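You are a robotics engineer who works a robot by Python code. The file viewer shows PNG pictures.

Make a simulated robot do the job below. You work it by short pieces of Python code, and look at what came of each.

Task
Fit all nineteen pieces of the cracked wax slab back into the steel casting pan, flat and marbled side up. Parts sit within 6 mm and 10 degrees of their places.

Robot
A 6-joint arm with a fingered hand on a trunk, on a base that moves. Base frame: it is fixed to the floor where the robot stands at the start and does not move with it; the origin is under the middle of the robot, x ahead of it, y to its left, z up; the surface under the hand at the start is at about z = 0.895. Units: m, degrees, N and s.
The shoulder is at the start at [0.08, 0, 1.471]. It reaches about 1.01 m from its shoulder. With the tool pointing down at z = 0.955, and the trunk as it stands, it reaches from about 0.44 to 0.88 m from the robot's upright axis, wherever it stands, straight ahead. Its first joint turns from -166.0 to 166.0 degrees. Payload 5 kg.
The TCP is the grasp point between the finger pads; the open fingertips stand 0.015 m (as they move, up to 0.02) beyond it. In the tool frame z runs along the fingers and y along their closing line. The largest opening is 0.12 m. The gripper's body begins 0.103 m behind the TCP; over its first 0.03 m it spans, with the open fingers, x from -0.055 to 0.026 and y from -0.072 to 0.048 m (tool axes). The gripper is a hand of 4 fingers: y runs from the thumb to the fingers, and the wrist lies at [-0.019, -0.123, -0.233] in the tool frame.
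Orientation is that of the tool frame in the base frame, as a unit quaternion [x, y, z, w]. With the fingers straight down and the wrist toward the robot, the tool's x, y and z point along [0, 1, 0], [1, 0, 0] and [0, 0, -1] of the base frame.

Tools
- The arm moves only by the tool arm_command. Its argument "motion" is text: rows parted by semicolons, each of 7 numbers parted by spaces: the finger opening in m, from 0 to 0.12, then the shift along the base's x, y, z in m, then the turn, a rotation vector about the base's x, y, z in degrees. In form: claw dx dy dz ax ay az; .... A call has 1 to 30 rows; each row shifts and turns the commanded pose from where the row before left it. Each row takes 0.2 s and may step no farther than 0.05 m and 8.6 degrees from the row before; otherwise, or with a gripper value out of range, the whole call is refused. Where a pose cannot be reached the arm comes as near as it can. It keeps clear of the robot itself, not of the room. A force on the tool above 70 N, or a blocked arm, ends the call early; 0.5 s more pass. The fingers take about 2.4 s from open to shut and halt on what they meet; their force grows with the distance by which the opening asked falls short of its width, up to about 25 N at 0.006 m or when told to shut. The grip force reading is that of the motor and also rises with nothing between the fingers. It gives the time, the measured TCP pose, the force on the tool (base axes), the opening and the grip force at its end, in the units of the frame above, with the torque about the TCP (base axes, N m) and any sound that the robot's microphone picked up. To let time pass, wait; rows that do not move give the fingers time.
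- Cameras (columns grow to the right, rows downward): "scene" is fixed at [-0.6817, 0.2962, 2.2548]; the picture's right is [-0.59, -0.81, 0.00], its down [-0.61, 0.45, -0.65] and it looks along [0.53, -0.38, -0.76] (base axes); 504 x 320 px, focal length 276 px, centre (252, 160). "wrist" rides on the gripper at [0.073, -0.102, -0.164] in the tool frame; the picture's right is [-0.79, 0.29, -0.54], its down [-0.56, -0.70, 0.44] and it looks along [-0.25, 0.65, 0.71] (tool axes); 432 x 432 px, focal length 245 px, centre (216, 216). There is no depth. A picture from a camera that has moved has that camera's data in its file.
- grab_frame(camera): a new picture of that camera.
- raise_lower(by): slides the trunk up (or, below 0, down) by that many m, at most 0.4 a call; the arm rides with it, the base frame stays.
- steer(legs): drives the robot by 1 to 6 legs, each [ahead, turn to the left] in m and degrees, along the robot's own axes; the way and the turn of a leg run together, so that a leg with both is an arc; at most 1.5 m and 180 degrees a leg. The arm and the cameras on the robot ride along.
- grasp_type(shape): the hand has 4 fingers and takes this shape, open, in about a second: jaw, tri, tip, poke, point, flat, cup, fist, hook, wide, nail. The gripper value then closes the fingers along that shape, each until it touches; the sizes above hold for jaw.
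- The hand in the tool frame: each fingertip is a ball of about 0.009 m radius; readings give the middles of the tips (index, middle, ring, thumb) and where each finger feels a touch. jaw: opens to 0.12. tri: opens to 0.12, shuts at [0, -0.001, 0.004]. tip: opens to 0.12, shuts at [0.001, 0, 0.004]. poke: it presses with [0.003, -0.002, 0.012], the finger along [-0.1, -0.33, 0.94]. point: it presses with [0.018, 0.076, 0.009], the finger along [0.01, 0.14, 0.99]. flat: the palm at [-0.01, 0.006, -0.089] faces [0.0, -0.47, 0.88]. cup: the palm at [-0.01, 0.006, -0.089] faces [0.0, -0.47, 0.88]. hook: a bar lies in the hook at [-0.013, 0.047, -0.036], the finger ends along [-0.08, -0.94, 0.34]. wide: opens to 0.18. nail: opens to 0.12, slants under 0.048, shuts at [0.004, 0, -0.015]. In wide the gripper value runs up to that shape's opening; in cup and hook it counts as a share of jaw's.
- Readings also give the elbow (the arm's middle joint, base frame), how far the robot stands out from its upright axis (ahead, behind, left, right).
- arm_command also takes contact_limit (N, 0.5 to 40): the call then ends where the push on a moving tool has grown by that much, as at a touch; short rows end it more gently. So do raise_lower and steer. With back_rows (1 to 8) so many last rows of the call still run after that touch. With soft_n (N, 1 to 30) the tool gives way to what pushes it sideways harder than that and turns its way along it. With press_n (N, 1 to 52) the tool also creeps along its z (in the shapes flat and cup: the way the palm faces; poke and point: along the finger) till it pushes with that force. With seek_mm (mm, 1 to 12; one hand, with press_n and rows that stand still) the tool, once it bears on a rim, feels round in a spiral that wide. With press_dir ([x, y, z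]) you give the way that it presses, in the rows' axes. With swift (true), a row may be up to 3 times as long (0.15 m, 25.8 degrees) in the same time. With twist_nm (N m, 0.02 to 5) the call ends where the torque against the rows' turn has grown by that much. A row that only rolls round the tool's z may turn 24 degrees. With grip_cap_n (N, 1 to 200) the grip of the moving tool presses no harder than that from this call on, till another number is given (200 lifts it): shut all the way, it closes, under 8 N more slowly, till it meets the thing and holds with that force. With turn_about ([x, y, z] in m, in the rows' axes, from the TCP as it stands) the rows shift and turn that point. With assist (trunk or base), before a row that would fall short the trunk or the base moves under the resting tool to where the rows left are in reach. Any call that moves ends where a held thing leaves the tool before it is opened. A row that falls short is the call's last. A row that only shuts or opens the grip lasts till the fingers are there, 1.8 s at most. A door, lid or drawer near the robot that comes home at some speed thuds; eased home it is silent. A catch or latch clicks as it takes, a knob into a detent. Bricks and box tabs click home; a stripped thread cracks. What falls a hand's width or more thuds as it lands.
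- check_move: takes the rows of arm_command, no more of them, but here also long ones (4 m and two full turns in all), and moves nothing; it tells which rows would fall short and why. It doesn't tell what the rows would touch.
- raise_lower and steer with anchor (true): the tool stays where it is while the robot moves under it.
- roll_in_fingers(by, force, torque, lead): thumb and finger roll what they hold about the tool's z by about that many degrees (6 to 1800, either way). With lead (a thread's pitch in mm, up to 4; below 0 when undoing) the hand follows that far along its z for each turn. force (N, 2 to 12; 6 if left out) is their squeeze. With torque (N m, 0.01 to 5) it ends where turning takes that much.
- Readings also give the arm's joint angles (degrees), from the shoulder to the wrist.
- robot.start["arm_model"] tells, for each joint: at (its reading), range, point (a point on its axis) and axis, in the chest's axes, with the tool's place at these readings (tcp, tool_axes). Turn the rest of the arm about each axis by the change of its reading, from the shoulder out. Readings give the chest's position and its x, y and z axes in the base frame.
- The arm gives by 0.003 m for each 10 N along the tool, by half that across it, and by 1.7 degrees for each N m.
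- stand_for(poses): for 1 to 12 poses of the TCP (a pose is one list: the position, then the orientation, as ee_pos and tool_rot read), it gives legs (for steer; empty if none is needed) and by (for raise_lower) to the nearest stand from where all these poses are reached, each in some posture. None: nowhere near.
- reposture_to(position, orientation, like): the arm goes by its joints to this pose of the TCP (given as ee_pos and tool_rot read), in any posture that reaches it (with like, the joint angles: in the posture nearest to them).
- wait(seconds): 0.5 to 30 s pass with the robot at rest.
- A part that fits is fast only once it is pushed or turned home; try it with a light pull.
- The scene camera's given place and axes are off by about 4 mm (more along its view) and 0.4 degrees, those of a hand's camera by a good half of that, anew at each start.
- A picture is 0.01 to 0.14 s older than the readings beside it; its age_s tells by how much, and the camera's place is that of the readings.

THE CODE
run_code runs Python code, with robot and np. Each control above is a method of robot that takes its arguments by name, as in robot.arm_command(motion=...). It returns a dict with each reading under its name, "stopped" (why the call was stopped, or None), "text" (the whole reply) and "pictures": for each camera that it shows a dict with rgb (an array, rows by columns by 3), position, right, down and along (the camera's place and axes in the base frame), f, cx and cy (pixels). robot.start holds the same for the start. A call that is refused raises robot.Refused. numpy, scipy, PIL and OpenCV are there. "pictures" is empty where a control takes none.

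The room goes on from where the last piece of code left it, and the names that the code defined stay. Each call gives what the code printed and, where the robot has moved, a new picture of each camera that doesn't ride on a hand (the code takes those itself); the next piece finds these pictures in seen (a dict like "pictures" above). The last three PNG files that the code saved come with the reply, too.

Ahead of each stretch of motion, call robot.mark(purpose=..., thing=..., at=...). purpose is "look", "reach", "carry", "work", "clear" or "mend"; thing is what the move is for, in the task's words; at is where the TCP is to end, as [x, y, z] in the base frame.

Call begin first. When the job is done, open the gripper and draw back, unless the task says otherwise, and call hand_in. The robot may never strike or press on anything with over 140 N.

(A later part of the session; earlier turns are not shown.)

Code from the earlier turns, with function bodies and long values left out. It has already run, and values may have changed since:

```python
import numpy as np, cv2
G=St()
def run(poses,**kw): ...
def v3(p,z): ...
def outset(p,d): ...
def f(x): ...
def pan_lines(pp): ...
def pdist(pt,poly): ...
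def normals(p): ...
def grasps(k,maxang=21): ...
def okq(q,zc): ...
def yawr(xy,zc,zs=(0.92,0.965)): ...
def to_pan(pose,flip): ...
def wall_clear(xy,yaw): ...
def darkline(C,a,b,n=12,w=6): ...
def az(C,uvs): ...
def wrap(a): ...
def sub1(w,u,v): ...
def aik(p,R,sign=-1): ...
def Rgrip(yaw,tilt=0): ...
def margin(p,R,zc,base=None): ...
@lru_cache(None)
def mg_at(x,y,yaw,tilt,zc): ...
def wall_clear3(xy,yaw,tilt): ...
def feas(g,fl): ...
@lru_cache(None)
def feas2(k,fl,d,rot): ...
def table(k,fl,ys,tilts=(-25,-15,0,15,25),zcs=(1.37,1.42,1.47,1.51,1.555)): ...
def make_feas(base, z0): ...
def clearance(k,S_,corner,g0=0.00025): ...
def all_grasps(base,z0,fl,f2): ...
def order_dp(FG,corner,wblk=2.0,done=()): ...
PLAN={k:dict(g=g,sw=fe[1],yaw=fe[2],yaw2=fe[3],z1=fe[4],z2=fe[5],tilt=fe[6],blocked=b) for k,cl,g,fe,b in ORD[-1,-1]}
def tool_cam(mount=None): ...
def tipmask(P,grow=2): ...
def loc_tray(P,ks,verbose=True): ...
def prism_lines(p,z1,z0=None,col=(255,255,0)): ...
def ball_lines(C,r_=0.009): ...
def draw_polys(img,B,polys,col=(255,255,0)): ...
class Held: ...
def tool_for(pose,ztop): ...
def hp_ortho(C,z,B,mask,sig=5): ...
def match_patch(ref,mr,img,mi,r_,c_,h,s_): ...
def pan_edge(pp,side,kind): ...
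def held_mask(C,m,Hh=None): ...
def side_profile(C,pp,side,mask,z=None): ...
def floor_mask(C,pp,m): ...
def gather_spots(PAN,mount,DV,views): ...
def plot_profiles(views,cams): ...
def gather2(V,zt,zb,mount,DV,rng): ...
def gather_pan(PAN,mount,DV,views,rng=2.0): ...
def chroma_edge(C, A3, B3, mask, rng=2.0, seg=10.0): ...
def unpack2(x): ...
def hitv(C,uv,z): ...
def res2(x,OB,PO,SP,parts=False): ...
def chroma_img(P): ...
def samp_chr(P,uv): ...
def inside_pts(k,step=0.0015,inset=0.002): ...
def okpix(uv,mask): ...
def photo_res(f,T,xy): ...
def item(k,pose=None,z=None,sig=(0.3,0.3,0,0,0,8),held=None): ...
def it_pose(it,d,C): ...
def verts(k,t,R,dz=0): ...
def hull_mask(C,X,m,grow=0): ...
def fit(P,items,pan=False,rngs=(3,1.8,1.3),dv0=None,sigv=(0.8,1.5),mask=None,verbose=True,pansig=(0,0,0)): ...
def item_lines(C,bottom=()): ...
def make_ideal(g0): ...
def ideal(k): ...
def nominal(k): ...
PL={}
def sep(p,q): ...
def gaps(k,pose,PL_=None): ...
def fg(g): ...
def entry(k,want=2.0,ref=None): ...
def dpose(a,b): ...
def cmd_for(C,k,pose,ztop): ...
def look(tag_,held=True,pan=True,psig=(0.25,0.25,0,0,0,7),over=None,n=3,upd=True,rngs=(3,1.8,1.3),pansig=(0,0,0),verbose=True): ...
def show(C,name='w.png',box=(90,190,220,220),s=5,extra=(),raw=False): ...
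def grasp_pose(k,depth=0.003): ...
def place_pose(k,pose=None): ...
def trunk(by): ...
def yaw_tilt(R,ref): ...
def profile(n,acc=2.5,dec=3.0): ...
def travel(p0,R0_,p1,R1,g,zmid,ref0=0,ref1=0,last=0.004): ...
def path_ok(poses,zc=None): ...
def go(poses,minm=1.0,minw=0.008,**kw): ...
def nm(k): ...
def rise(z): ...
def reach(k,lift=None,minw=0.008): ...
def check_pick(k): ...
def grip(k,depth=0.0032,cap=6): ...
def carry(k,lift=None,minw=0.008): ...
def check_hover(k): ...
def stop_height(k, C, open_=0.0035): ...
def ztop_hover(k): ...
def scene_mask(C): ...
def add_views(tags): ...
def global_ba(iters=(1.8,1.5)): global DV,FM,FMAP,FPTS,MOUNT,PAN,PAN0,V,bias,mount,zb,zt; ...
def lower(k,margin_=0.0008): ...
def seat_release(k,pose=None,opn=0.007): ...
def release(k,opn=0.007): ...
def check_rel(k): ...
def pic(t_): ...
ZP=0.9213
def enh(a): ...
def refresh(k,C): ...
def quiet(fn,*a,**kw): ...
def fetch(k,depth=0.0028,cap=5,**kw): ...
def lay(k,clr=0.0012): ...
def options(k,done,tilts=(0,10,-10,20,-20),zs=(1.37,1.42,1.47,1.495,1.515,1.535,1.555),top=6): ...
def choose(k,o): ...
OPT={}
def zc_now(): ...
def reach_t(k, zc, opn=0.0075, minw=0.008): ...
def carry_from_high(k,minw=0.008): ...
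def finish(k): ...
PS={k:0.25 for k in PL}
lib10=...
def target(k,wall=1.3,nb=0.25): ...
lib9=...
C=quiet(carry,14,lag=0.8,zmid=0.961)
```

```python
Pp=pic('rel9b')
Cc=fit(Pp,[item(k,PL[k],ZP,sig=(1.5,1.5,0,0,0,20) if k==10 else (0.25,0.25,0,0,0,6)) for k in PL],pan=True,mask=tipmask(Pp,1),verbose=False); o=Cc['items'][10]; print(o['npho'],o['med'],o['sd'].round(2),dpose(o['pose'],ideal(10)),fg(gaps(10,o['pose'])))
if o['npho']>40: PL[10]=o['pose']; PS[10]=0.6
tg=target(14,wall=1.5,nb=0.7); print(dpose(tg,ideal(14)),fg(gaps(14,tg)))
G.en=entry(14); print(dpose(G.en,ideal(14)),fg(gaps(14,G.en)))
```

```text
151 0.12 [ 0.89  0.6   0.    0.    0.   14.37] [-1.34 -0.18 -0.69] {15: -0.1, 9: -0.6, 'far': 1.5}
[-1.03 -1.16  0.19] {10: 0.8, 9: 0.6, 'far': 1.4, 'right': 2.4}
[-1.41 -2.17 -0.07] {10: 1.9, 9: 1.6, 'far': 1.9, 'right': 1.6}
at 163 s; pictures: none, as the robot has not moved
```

```python
def finish(k,tg=None,tol=0.8):
    tg=ideal(k) if tg is None else tg
    C=quiet(seat_release,k,tg); d=dpose(C['items'][k]['pose'],tg); print(' off target',d)
    if np.abs(d[:2]).max()<tol and abs(d[2])<1.5 and np.abs(G.last['mean force']).max()<1.6: C=quiet(release,k)
    else: print('NOT RELEASED')
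    return C
def lay(k,tg=None,clr=0.0012,tol=0.8):
    C=G.C; o=C['items'][k]; assert o['med']<0.7 and o['npho']>70 and min(gaps(k,G.en).values())>clr
    C=quiet(lower,k,0.0006); h=C['items'][k]['t'][2]-ZP
    assert h<G.h1+0.0012 and h<0.0178,'too high'
    return finish(k,tg,tol)
C=lay(14,tg,tol=0.6); show(C,raw=True,box=(90,180,190,220),s=3)
```

```text
t=164.1 F=[-0.7, 0.4, -0.1] w=0.0341 gf=4.4 stop=None
  fit  [0.07 0.14 0.21] pan (24, 17)   med max 0.84
 E [0.15 0.14 1.5 ] rot [-0.01  0.18 -0.14] moved {}
 held d [ 0.1 -0.1  0.2 -6.  11.9  2.2] bottom over floor 15.5 vs ideal [-1.1  -1.78 -0.25] gaps {10: 1.5, 9: 1.3, 'far': 1.5, 'right': 1.8}
 wanted height 16.6 off [ 0.31  0.39 -0.18]
t=165.0 F=[-0.5, -0.9, -1.3] w=0.0341 gf=4.8 stop=None
 mean F [0.15, 0.02, 0.01]
  fit  [0.07 0.14 0.21] pan (25, 17)   med max 0.79
 E [ 0.14 -0.7   1.39] rot [-0.08  0.14 -0.16] moved {}
 held d [ 0.1 -0.1  0.2 -6.  11.6  2. ] bottom over floor 16.4 vs ideal [-0.88 -2.07 -0.25] gaps {10: 1.7, 9: 1.6, 'far': 1.3, 'right': 1.5}
 off target [ 0.16 -0.9  -0.44]
NOT RELEASED
at 165 s; pictures: scene, w.png
```

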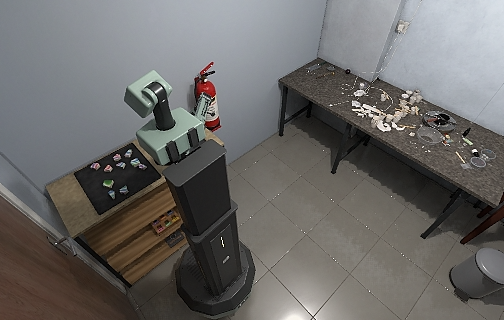

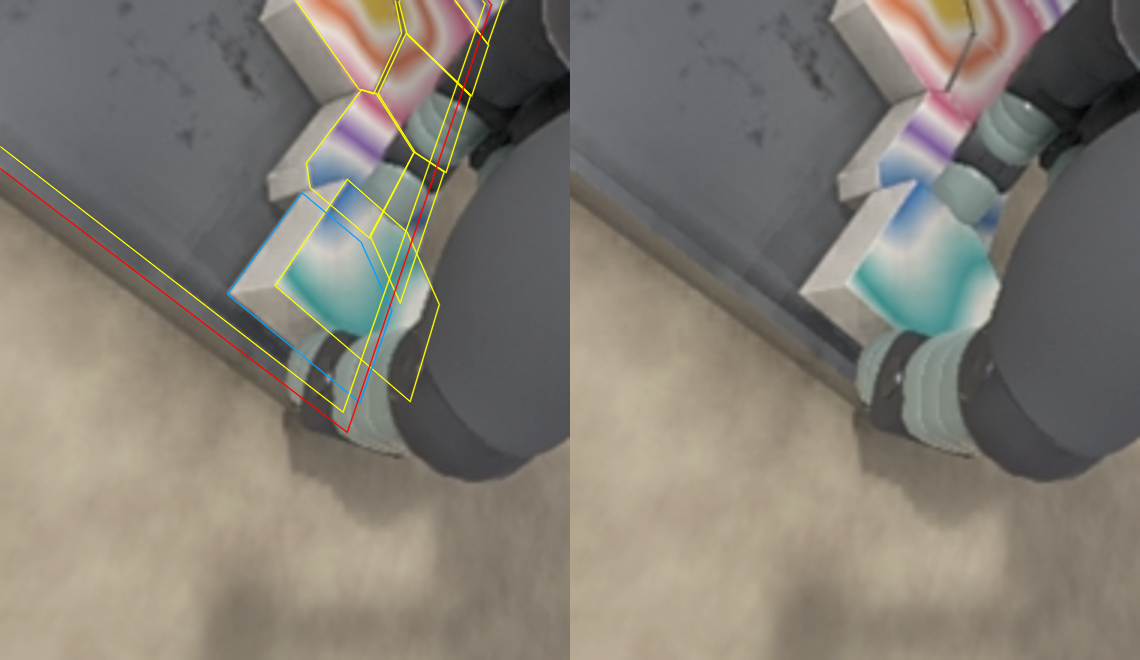

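```python
p,R=cmd_for(C,14,tg,ZP+0.0158); r=run([(p,R,0.0)]*3); print(r.get('mean force'))
C=quiet(look,'seat14'); d=dpose(C['items'][14]['pose'],tg); print(d)
if np.abs(d[:2]).max()<0.7: C=quiet(release,14)
show(C,raw=True,box=(90,180,190,220),s=4)
```

```text
t=165.7 pos=[0.7021, -0.1913, 0.9391] err=[ 0.3 -0.6  1.8] rerr=[-0.1  0.2 -0.3] F=[0.0, 0.0, -0.6] w=0.0341 gf=4.3 stop=None
[-0.16, 0.28, -0.67]
  fit  [0.07 0.13 0.21] pan (25, 17)   med max 0.8
 E [ 0.03 -0.32  1.69] rot [-0.08  0.15 -0.18] moved {}
 held d [ 0.1 -0.1  0.3 -5.7 12.4  2.2] bottom over floor 16.1 vs ideal [-0.97 -0.82 -0.29] gaps {10: 0.6, 9: 0.4, 'far': 1.2, 'right': 2.8}
[ 0.06  0.34 -0.47]
t=167.0 F=[0.3, -0.1, -0.2] w=0.0406 gf=0.1 stop=None
 6dof [-2.2  0.3 -0.2 -4.9  1.2 10.4] med 0.16 npho 576
  fit  [0.07 0.13 0.2 ] pan (26, 17)   med max 0.81
 E [ 0.05 -0.4   1.81] rot [-0.06  0.15 -0.17] moved {14: [-2.31, 0.19, 0.62]}
 laid 14 vs ideal [-3.28 -0.62  0.33] {10: 1.2, 9: -0.3, 'far': 3.5, 'right': 3.2}
at 167 s; pictures: scene, w.png
```

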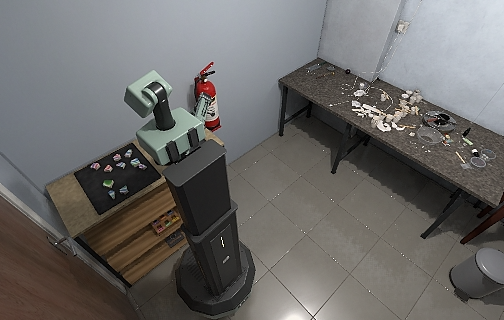

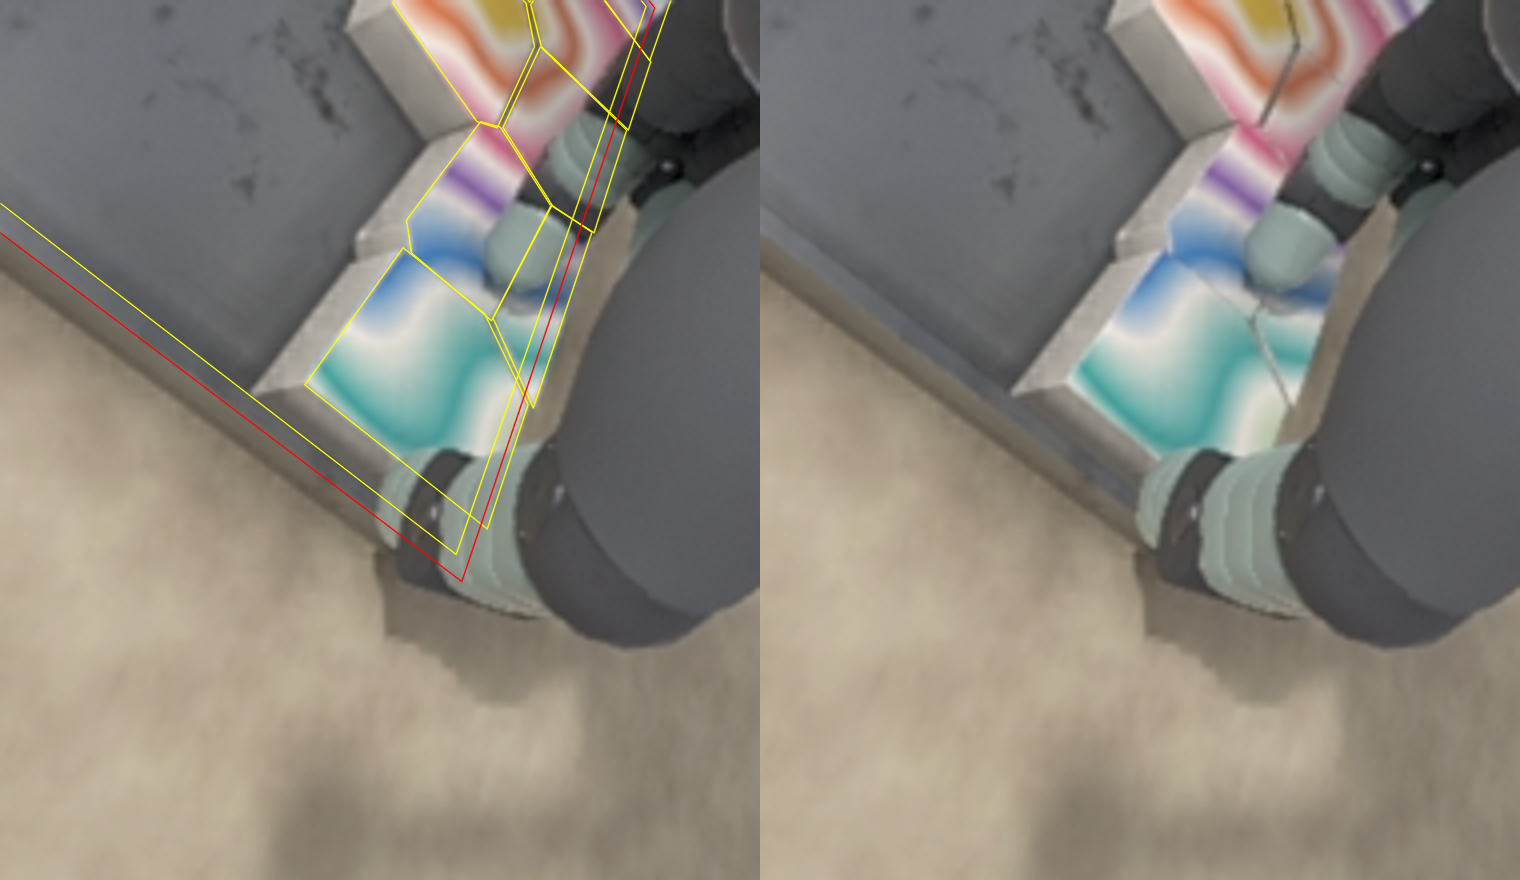

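```python
def reach_up(k,zc,opn=0.0075,minw=0.008):
    p,R=grasp_pose(k); g=PLAN[k]['g']['w']+opn
    trunk(zc-zc_now())
    robot.mark(purpose='reach',thing=nm(k),at=p.round(3).tolist())
    zm=0.965-G.E[2]; p0=G.p.copy(); ps=travel(v3(p0,zm),G.R,p+[0,0,0.024]-G.E,R,g,zm,G.yref,PLAN[k]['yaw']); n=len(ps)-3; s_=profile(n)[0]
    ps=[(a+[0,0,max(0,p0[2]-zm)*(1-f)],b,c) for (a,b,c),f in zip(ps[:n],s_)]+ps[n:]
    print(path_ok(ps),len(ps)); go(ps,minw=minw); G.yref=PLAN[k]['yaw']
    return check_pick(k)
choose(2,OPT[2][0]); PLAN[2]['tilt']=-12
p,R=grasp_pose(2); print(wall_clear3(p[:2],*yaw_tilt(R,0)),[round(margin(p+[0,0,dz],R,1.555),1) for dz in (0,0.04)])
robot.mark(purpose='clear',thing=nm(14),at=(G.p+G.E+[0,0,0.135]).round(3).tolist())
C=quiet(reach_up,2,1.555,opn=0.006,minw=0.007); print(G.last['joint angles'],G.last['force']); show(C,raw=True,box=(110,150,190,220),s=3,extra=ball_lines(C))
```

```text
0.010924611442734832 [np.float64(11.7), np.float64(18.8)]
trunk [0.0665, 0.1062, 1.5521] t=169.1 pos=[0.7014, -0.191, 1.0729] err=[-0.4 -0.3  1.5] rerr=[-0.1  0.2 -0.3] F=[1.0, 0.0, 0.3] w=0.0410 gf=0.0 stop=None
(6.0, 0.011) 20
t=173.4 F=[0.7, 0.3, -0.6] w=0.0433 gf=0.0 stop=None
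  fit  [0.16 0.16 0.26] pan (0, 0)   med max 0.32
 E [ 0.29 -0.2   3.39] rot [-0.04  0.15 -0.1 ] moved {}
 target True 0.32 511 [ 0.13  0.16  0.    0.    0.   -7.36]
[-17.3, 39.7, 0.0, 42.3, -7.4, -44.1, -7.7] [0.7, 0.3, -0.6]
at 173 s; pictures: scene, w.png
```

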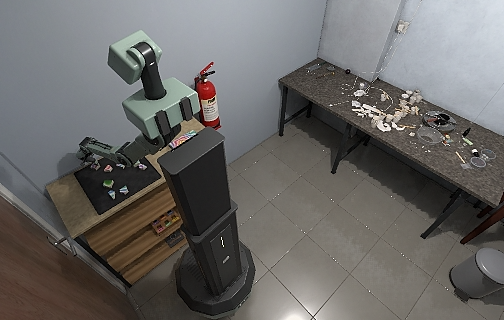

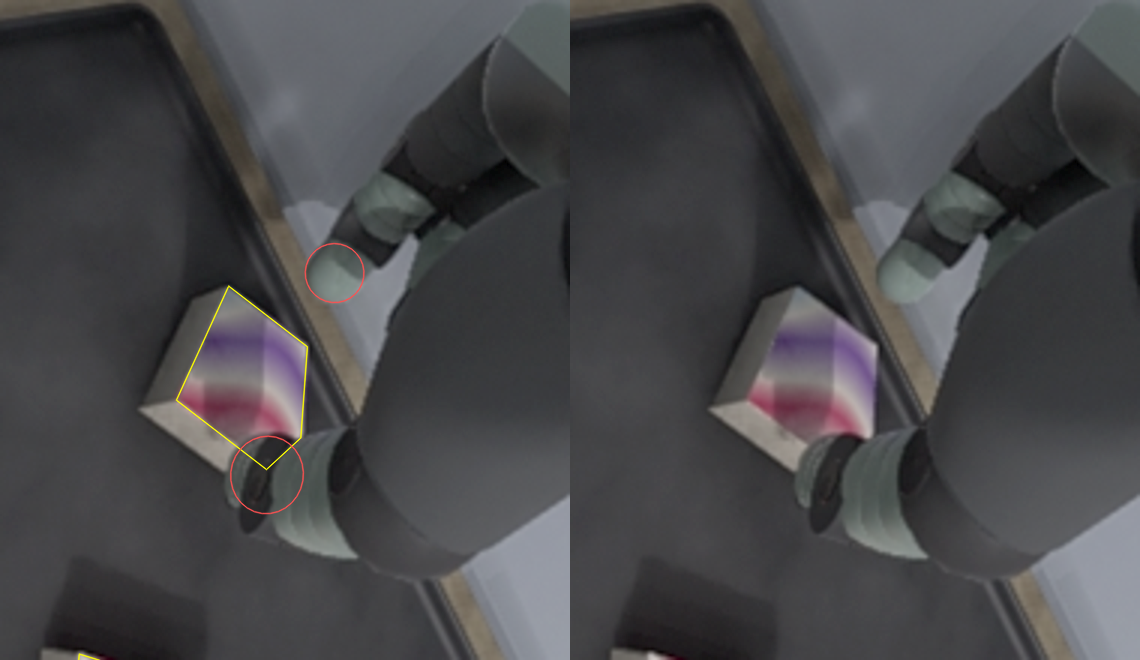

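```python
quiet(grip,2,0.003,4.5); print(carry(2,dry=True)); C=quiet(carry,2); show(C,raw=True,box=(90,180,190,220),s=4); print({k:dpose(PL[k],ideal(k)).tolist() for k in PL},{k:C['items'][k]['npho'] for k in PL})
```

```text
t=175.6 F=[0.5, -0.1, 0.5] w=0.0311 gf=4.5 stop=None
 touch [[0.0005, 0.0189, 0.0068], None, None, [0.0001, -0.0208, 0.0045]]
  fit  [0.18 0.17 0.27] pan (0, 0)   med max 0.25
 grip: moved [-1.07e+00 -1.90e-01 -1.00e-02 -4.80e-01 -6.80e-01  1.90e+01] E [-0.   -1.14  2.06] depth 4.3 w 31.1/40.4 npho 340
 entry [-2.52 -3.21  0.09] {3: 1.9, 9: 1.9, 14: 5.1}
([13, 14, 17, 19, 23, 27, 30, 32, 33, 35, 35, 36, 33, 30, 28, 25, 23, 22, 21, 21, 21, 22, 22, 23], array([ 25.,  28.,   0.,  61., -39., -90.,  73.]))
 entry [-2.52 -3.21  0.09] {3: 1.9, 9: 1.9, 14: 5.1}
t=180.6 F=[-0.2, 0.1, -0.6] w=0.0330 gf=4.7 stop=None
  fit  [0.11 0.11 0.18] pan (10, 2)   med max 1.6
 E [ 0.95 -1.33  1.86] rot [-0.02  0.21  0.19] moved {1: [-0.46, -0.01, -0.09], 15: [0.41, 0.1, -0.14]}
 held d [-0.3  0.3  0.   1.2 -2.6 23.1] bottom over floor 24.8 vs ideal [-1.84 -3.69 -1.04] gaps {3: 1.9, 9: 1.5, 14: 4.9}
 entry [-2.6  -3.33  0.06] {3: 1.9, 9: 1.9, 14: 5.2} off [ 0.76 -0.36 -1.1 ] stop at 16.4
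{1: [-0.24, 0.07, -1.04], 16: [0.4, 0.28, 0.38], 13: [0.02, 0.22, 0.33], 19: [0.01, -0.0, 0.52], 15: [0.11, -0.01, -0.21], 10: [-1.17, -0.28, -1.16], 3: [-1.52, -1.68, 0.48], 9: [-0.79, -0.56, -0.71], 14: [-3.41, -0.78, -0.07]} {1: 140, 16: 67, 13: 641, 19: 535, 15: 590, 10: 281, 3: 558, 9: 499, 14: 732}
at 181 s; pictures: scene, w.png
```

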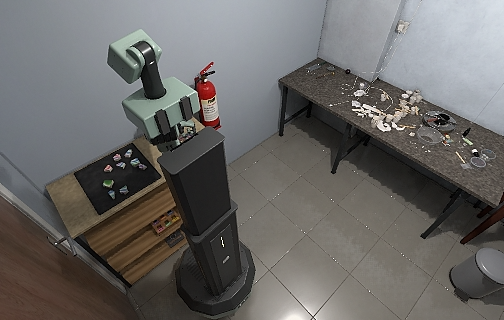

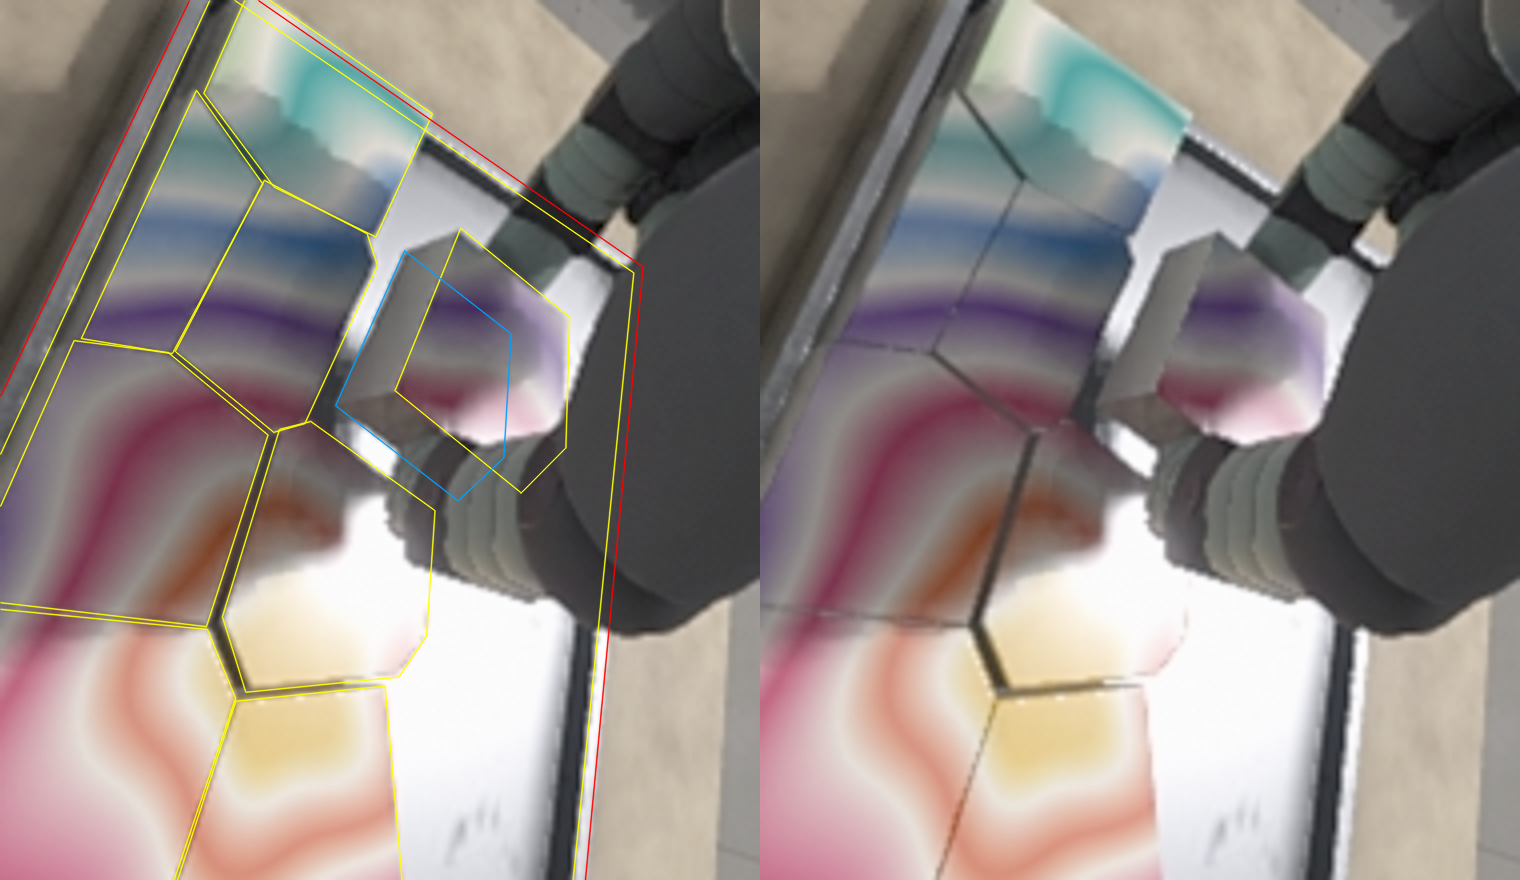

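```python
C=quiet(lower,2,0.0003); h=C['items'][2]['t'][2]-ZP; print(G.last.get('touch'))
assert h<0.0174
lib10=lib10.replace("def seat_release(k,pose=None,opn=0.007):","def seat_release(k,pose=None,opn=0.007,up=0.0004):").replace("h=h+0.0006 if h>0","h=h+up if h>0"); exec(lib10)
C=quiet(seat_release,2,ideal(2)+[0.0003,0.0003,0]); print(G.last.get('touch'))
show(C,raw=True,box=(90,180,190,220),s=4); print({k:dpose(PL[k],ideal(k)).tolist() for k in (3,9,10,14)})
```

```text
t=182.0 F=[-0.4, -0.3, -0.2] w=0.0330 gf=4.7 stop=None
  fit  [0.11 0.11 0.17] pan (10, 2)   med max 1.6
 E [ 1.1  -1.37  1.94] rot [0.03 0.13 0.05] moved {3: [0.0, -0.35, -0.1]}
 held d [-0.2  0.3  0.   2.  -1.8 25.9] bottom over floor 16.8 vs ideal [-2.32 -3.32 -0.25] gaps {3: 1.5, 9: 1.7, 14: 5.1}
 wanted height 16.7 off [ 0.28  0.01 -0.31]
[[0.0004, 0.019, 0.0048], None, None, [0.0, -0.0213, 0.0039]]
t=183.3 F=[-1.0, -0.4, 0.0] w=0.0330 gf=5.0 stop=None
 mean F [-0.05, -0.39, 0.55]
  fit  [0.11 0.12 0.17] pan (10, 2)   med max 1.6
 E [ 1.21 -1.47  1.77] rot [-0.04  0.12  0.06] moved {3: [1.52, 1.48, 1.97]}
 held d [-0.3  0.3 -0.   1.6  0.8 12.5] bottom over floor 16.7 vs ideal [0.43 0.16 0.53] gaps {15: 6.7, 3: -0.9, 9: -0.9, 14: 6.9}
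[[-0.0004, 0.0192, 0.0046], None, None, [0.0004, -0.0226, 0.0053]]
{3: [0.0, -0.55, 2.34], 9: [-0.52, -0.64, -0.5], 10: [-1.04, -0.44, -1.35], 14: [-3.51, -1.0, -0.4]}
at 183 s; pictures: scene, w.png
```

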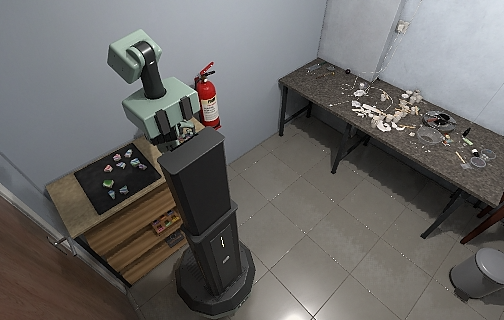

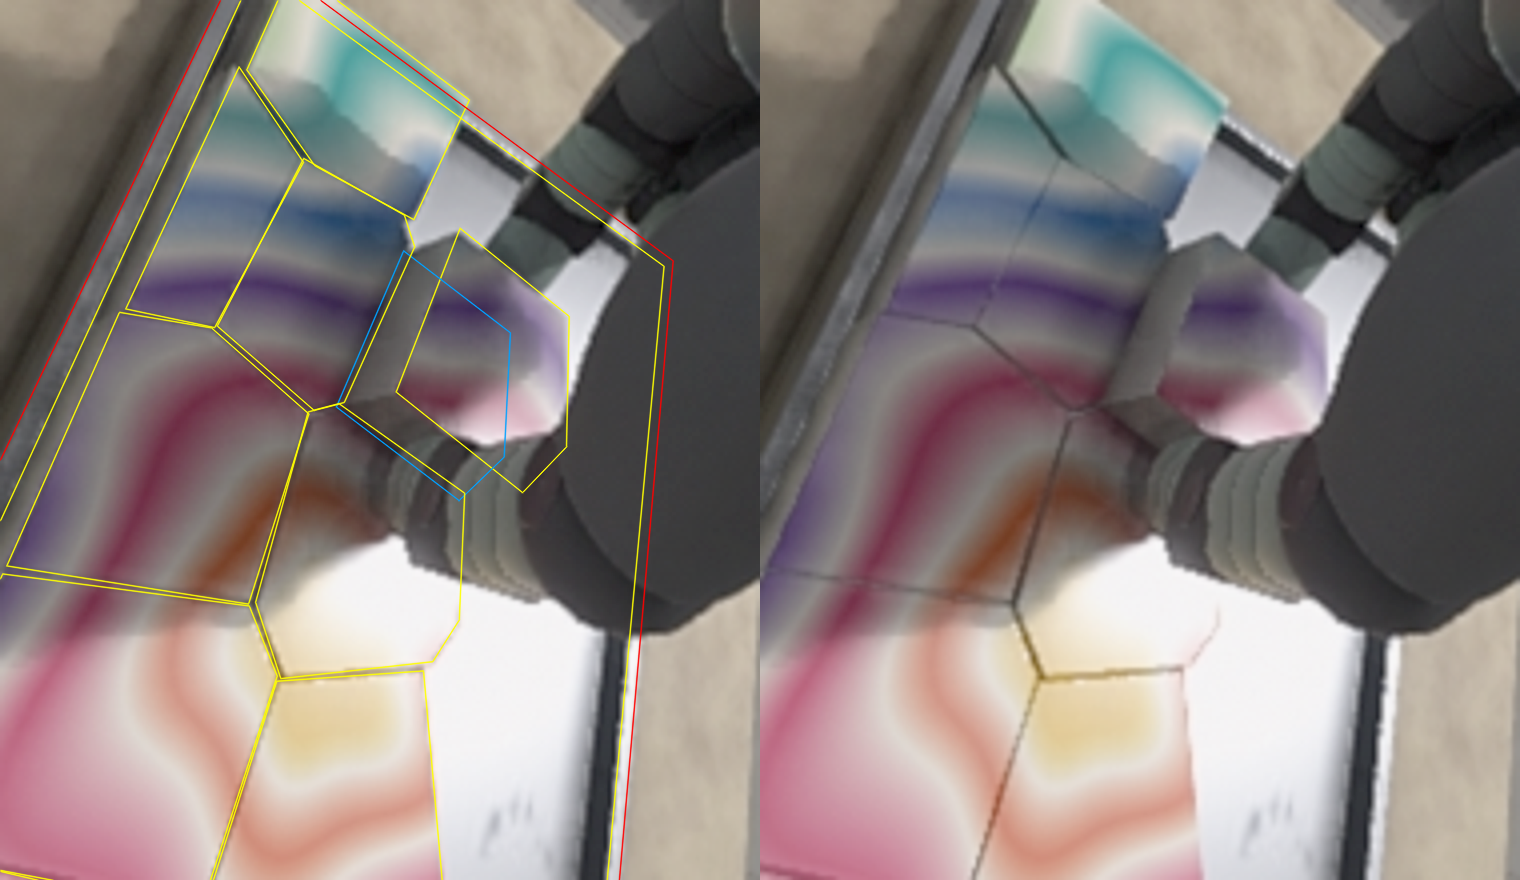

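```python
C=quiet(release,2); show(C,'s.png',raw=True,box=(90,180,190,220),s=3); print({k:dpose(PL[k],ideal(k)).tolist() for k in (2,3,9,10,14)})
o=C['items'][2]
print('entry 8',dpose(entry(8),ideal(8)),fg(gaps(8,entry(8))))
```

```text
t=184.5 F=[0.2, -0.2, 0.5] w=0.0390 gf=0.2 stop=None
 6dof [ -2.3  -0.3  -0.2  44.  -14.6   2.3] med 0.53 npho 490
  fit  [0.11 0.11 0.17] pan (10, 2)   med max 1.77
 E [ 1.37 -1.51  1.91] rot [-0.07  0.08  0.06] moved {3: [0.11, 0.38, 0.21], 2: [-1.48, 0.22, 0.21]}
 laid 2 vs ideal [-1.05  0.38  0.74] {3: -0.7, 9: 0.8, 14: 7.6}
{2: [-1.05, 0.38, 0.74], 3: [0.11, -0.17, 2.55], 9: [-0.29, -0.73, -0.21], 10: [-1.01, -0.54, -1.28], 14: [-3.57, -1.21, -0.48]}
entry 8 [-5.16 -1.76 -0.74] {9: 4.4, 14: 1.9, 2: 1.9, 'right': 2.0}
at 185 s; pictures: scene, s.png
```

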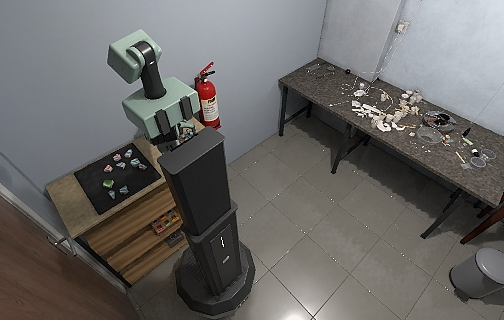

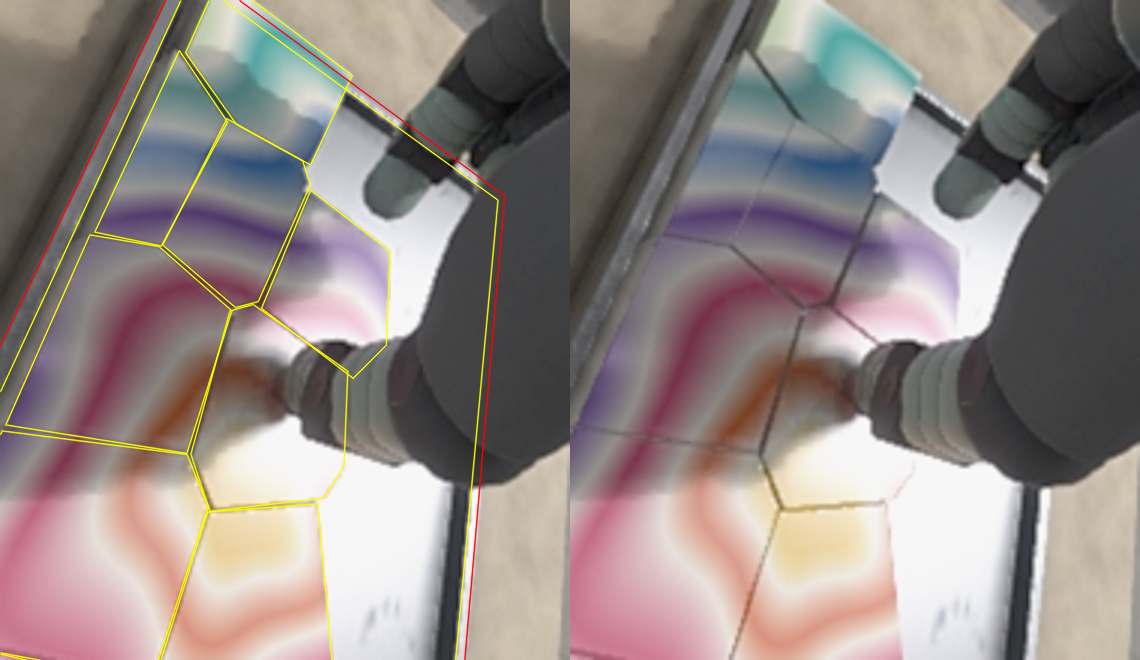

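```python
choose(8,OPT[8][0]); PS.update({2:0.8,3:0.6})
quiet(reach,8); quiet(grip,8,0.0026,4.5); C=quiet(carry,8); show(C,raw=True,box=(70,180,210,252),s=3); print({k:dpose(PL[k],ideal(k)).tolist() for k in PL},{k:C['items'][k]['npho'] for k in PL})
```

```text
t=187.9 F=[0.2, 0.3, -0.5] w=0.0531 gf=0.0 stop=None
  fit  [0.09 0.1  0.2 ] pan (0, 0)   med max 0.41
 E [ 0.85 -1.6   2.27] rot [-0.19 -0.04  0.02] moved {}
 target True 0.27 722 [-0.32 -0.17  0.    0.    0.    2.52]
t=190.0 F=[0.4, 0.0, -0.6] w=0.0422 gf=5.1 stop=None
 touch [[0.0007, 0.0225, 0.0043], None, None, [0.002, -0.0234, 0.0036]]
  fit  [0.08 0.1  0.19] pan (0, 0)   med max 0.5
 grip: moved [ 0.21  0.72 -0.01  0.26  0.36  3.52] E [ 0.31 -1.39  2.01] depth 2.9 w 42.2/47.6 npho 565
 entry [-5.16 -1.76 -0.74] {9: 4.4, 14: 1.9, 2: 1.9, 'right': 2.0}
t=194.3 F=[0.2, -0.6, 0.3] w=0.0414 gf=4.4 stop=None
  fit  [0.07 0.09 0.15] pan (23, 5)   med max 0.9
 E [ 0.69 -0.65  1.3 ] rot [ 0.03  0.01 -0.29] moved {1: [0.15, -0.31, 0.02], 10: [0.32, 0.35, 0.25]}
 held d [ -0.6   0.4  -0.2   0.   -3.3 -13.9] bottom over floor 24.5 vs ideal [-4.32 -1.56 -0.23] gaps {9: 3.9, 14: 0.9, 2: 1.9, 'right': 2.3}
 entry [-5.17 -1.68 -0.74] {9: 4.6, 14: 1.9, 2: 1.9, 'right': 2.1} off [0.85 0.12 0.51] stop at 16.2
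{1: [-0.24, -0.23, -0.8], 16: [0.49, 0.09, 0.27], 13: [0.08, 0.12, 0.63], 19: [-0.13, -0.02, 0.97], 15: [0.06, 0.02, -0.25], 10: [-0.69, -0.2, -1.03], 3: [0.01, 0.09, 1.83], 9: [-0.27, -0.54, -0.03], 14: [-3.6, -1.16, -0.45], 2: [-1.08, 0.48, 0.74]} {1: 596, 16: 488, 13: 641, 19: 535, 15: 590, 10: 281, 3: 624, 9: 497, 14: 128, 2: 580}
at 194 s; pictures: scene, w.png
```

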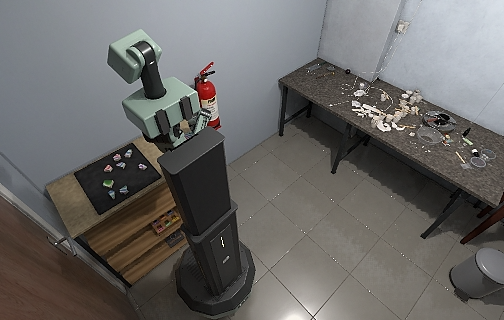

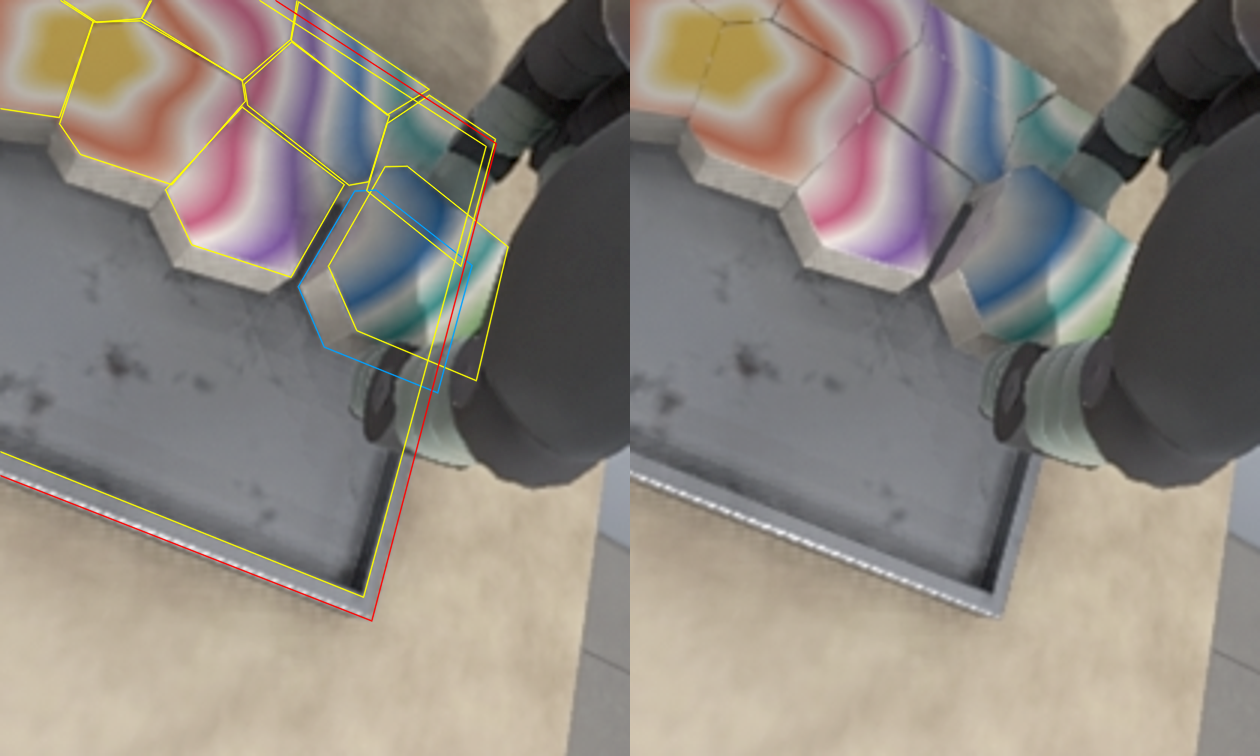

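```python
C=quiet(lower,8,0.0003); h=C['items'][8]['t'][2]-ZP; print(G.last.get('touch'))
assert h<0.0174
PS[14]=2.0
C=finish(8,ideal(8)+[0.0001,-0.0004,0])
show(C,raw=True,box=(70,180,210,252),s=3); print({k:dpose(PL[k],ideal(k)).tolist() for k in (2,9,10,14)},C['items'][14]['npho'])
```

```text
t=195.7 F=[-0.3, 0.0, -0.6] w=0.0420 gf=4.1 stop=None
  fit  [0.06 0.08 0.15] pan (23, 7)   med max 0.91
 E [ 1.32 -0.44  1.27] rot [-0.04  0.   -0.32] moved {}
 held d [-0.1  0.5 -0.   0.9  1.3  7.6] bottom over floor 16.4 vs ideal [-4.49 -0.95 -1.5 ] gaps {9: 3.6, 14: 1.1, 2: 1.0, 'right': 2.5}
 wanted height 16.5 off [ 0.68  0.73 -0.75]
[[0.0008, 0.0234, 0.005], None, None, [0.0013, -0.0242, 0.0037]]
t=196.9 F=[0.3, 0.2, -0.1] w=0.0420 gf=4.5 stop=None
 mean F [-0.45, -0.18, -0.35]
  fit  [0.06 0.08 0.15] pan (23, 5)   med max 0.9
 E [ 1.64 -1.19  0.61] rot [-0.05  0.02 -0.14] moved {9: [0.38, 0.17, 0.18]}
 held d [ 0.1  0.4 -0.1  0.2 11.   6.5] bottom over floor 15.9 vs ideal [ 0.31 -0.94  0.24] gaps {9: 0.6, 14: -3.9, 2: 1.5, 'right': 2.4}
 off target [ 0.21 -0.54  0.24]
t=198.4 F=[-1.8, 0.6, -0.5] w=0.0469 gf=0.1 stop=None
 6dof [ -1.2  -0.2  -0.1 -17.1   9.9  21.4] med 0.25 npho 718
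  fit  [0.06 0.08 0.15] pan (23, 4)   med max 0.9
 E [ 1.42 -1.14  0.72] rot [-0.04 -0.   -0.16] moved {14: [2.81, -0.07, -0.72], 8: [-1.41, -0.12, 1.21]}
 laid 8 vs ideal [-1.1  -1.06  1.46] {9: 1.8, 14: -0.4, 2: 1.7, 'right': 2.3}
{2: [-1.12, 0.44, 0.7], 9: [0.19, -0.33, 0.3], 10: [-0.44, 0.0, -0.47], 14: [-0.79, -1.22, -1.17]} 195
at 198 s; pictures: scene, w.png
```

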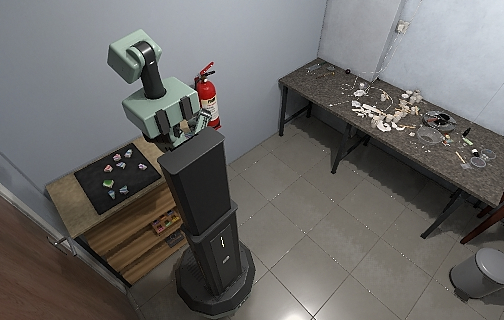

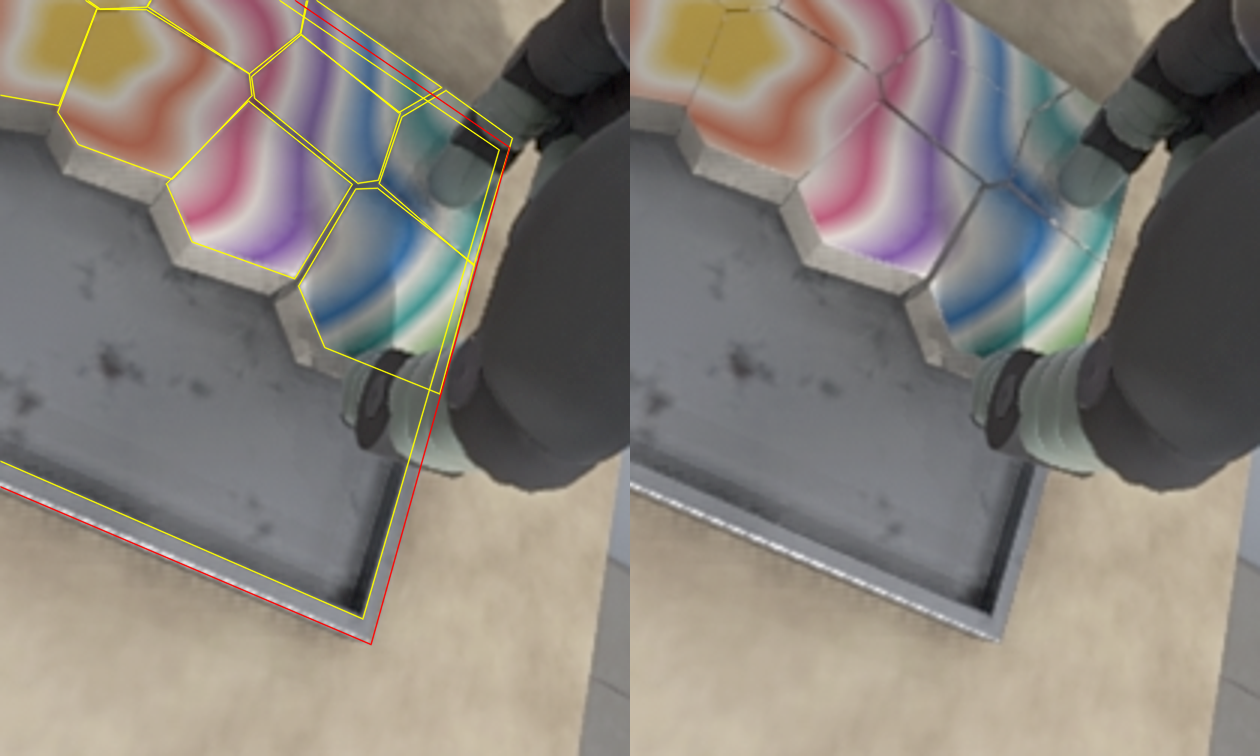

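```python
choose(18,OPT[18][0])
quiet(reach,18); quiet(grip,18,0.003,4.5); C=quiet(carry,18); show(C,raw=True,box=(70,180,210,252),s=3); print({k:dpose(PL[k],ideal(k)).tolist() for k in (2,8,14,3)},{k:C['items'][k]['npho'] for k in PL},C['meds'])
```

```text
t=202.8 F=[-0.8, 0.4, -0.3] w=0.0457 gf=0.0 stop=None
  fit  [0.23 0.11 0.27] pan (0, 0)   med max 0.55
 E [ 1.46 -0.25  1.33] rot [ 0.07 -0.36 -0.05] moved {}
 target True 0.29 457 [-0.11  0.12  0.    0.    0.   -1.42]
t=205.2 F=[0.6, -0.7, 0.4] w=0.0331 gf=5.1 stop=None
 touch [[0.0015, 0.0189, 0.0045], None, None, [0.001, -0.0195, 0.0047]]
  fit  [0.3  0.1  0.33] pan (0, 0)   med max 0.65
 grip: moved [-0.51  0.03 -0.01 -0.58 -0.22  0.58] E [ 1.54 -1.02  0.91] depth 3.4 w 33.1/39.2 npho 357
 entry [-2.55  0.42 -0.05] {2: 1.9, 8: 1.9}
t=209.9 F=[-0.9, 0.6, -0.2] w=0.0320 gf=4.4 stop=None
  fit  [0.11 0.11 0.16] pan (8, 3)   med max 0.59
 E [ 0.95 -2.22  1.7 ] rot [-0.19 -0.13  0.03] moved {14: [0.32, 0.04, 0.7]}
 held d [ 0.2 -0.1  0.  -1.6 -4.2 -0.7] bottom over floor 25.7 vs ideal [-2.99 -0.73  0.02] gaps {2: 2.9, 8: 1.6}
 entry [-2.46  0.66  0.09] {2: 2.0, 8: 1.9} off [-0.53 -1.39 -0.07] stop at 0.0
{2: [-0.88, 0.32, 0.85], 8: [-1.28, -1.15, 1.35], 14: [-0.47, -1.18, -0.47], 3: [-0.33, 0.02, 1.62]} {1: 0, 16: 0, 13: 545, 19: 535, 15: 590, 10: 281, 3: 624, 9: 499, 14: 732, 2: 580, 8: 815} {18: 0.33, 13: 0.55, 19: 0.57, 15: 0.59, 10: 0.18, 3: 0.55, 9: 0.39, 14: 0.25, 2: 0.48, 8: 0.56, 'pan': 0.28}
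at 210 s; pictures: scene, w.png
```

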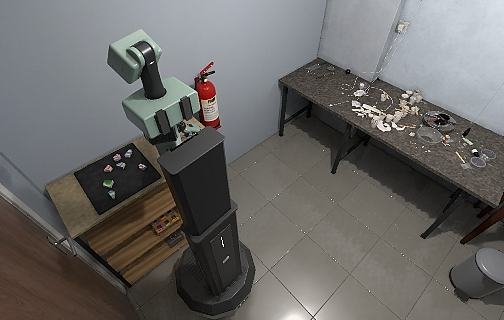

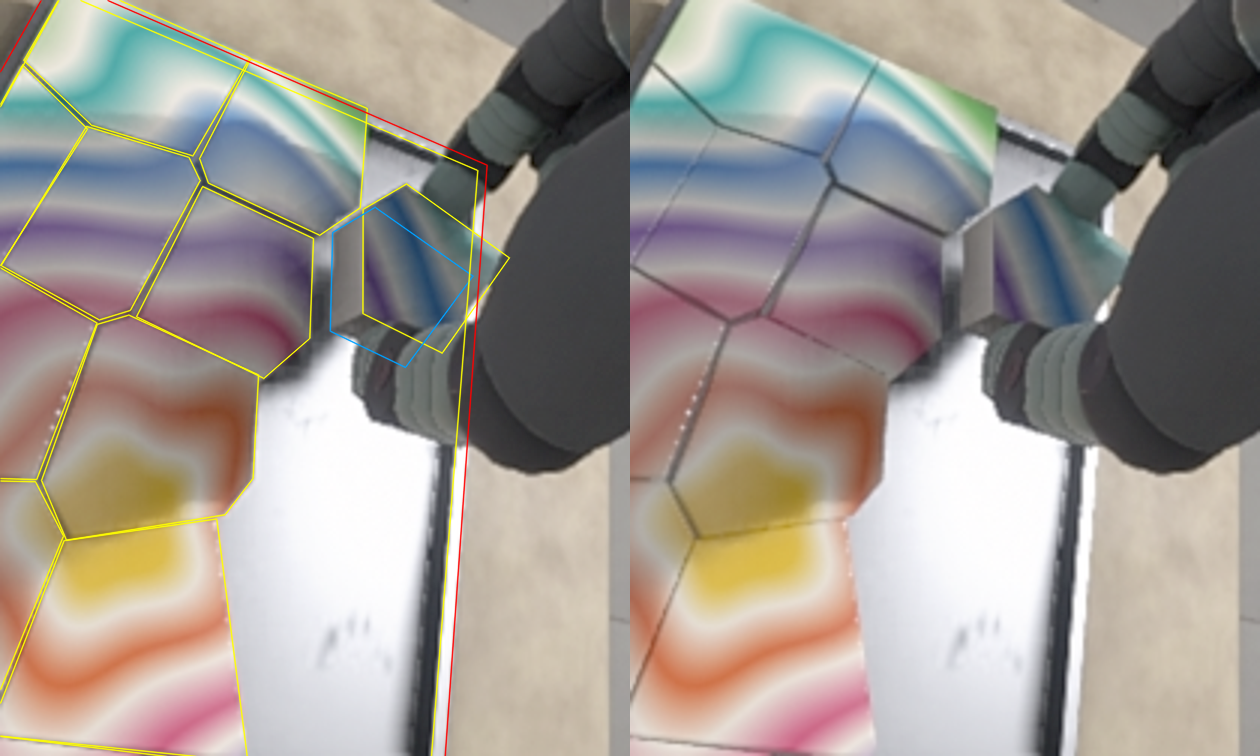

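```python
lib10=lib10.replace("(margin_ if hs>0 else 0.0005)","(margin_ if hs>0 else 0.0013)").replace("if h>0 else 0.0002","if h>0 else 0.0007"); exec(lib10)
C=quiet(lower,18); h=C['items'][18]['t'][2]-ZP; assert h<0.003
C=finish(18)
show(C,raw=True,box=(70,180,210,252),s=3); print({k:dpose(PL[k],ideal(k)).tolist() for k in (2,8,14,3,9)})
```

```text
t=212.3 F=[0.0, 0.2, -0.1] w=0.0320 gf=4.2 stop=None
  fit  [0.08 0.1  0.13] pan (13, 2)   med max 1.07
 E [ 1.09 -1.84  1.11] rot [-0.29 -0.16  0.04] moved {10: [-0.37, -0.17, 0.32]}
 held d [ 0.3  0.1  0.  -1.8 -5.6 -1. ] bottom over floor 0.7 vs ideal [-2.15  0.89  0.05] gaps {2: 1.4, 8: 1.8}
 wanted height 1.3 off [ 0.31  0.24 -0.04]
t=213.2 F=[-0.3, 0.0, 0.0] w=0.0320 gf=4.6 stop=None
 mean F [-0.12, 0.26, 0.29]
  fit  [0.06 0.1  0.13] pan (20, 2)   med max 0.7
 E [ 1.06 -1.59  0.96] rot [-0.35 -0.16  0.06] moved {}
 held d [ 0.3  0.1  0.  -1.7 -6.2 -0.6] bottom over floor 0.5 vs ideal [0.03 0.26 0.04] gaps {2: -0.4, 8: -0.5}
 off target [0.03 0.26 0.04]
t=214.5 F=[0.8, 0.4, -0.3] w=0.0375 gf=0.1 stop=None
 6dof [-0.2  0.1  0.2 -5.2 -3.1 -3.8] med 0.28 npho 402
  fit  [0.06 0.09 0.12] pan (20, 2)   med max 0.69
 E [ 0.93 -1.6   0.85] rot [-0.33 -0.19  0.05] moved {2: [0.36, 0.14, -0.36]}
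 laid 18 vs ideal [-0.23  0.25 -0.44] {2: 0.2, 8: -0.3}
{2: [-0.61, 0.29, 0.33], 8: [-1.59, -1.33, 1.05], 14: [-0.86, -1.31, -0.01], 3: [-0.68, -0.19, 1.8], 9: [0.24, -0.33, 0.18]}
at 215 s; pictures: scene, w.png
```

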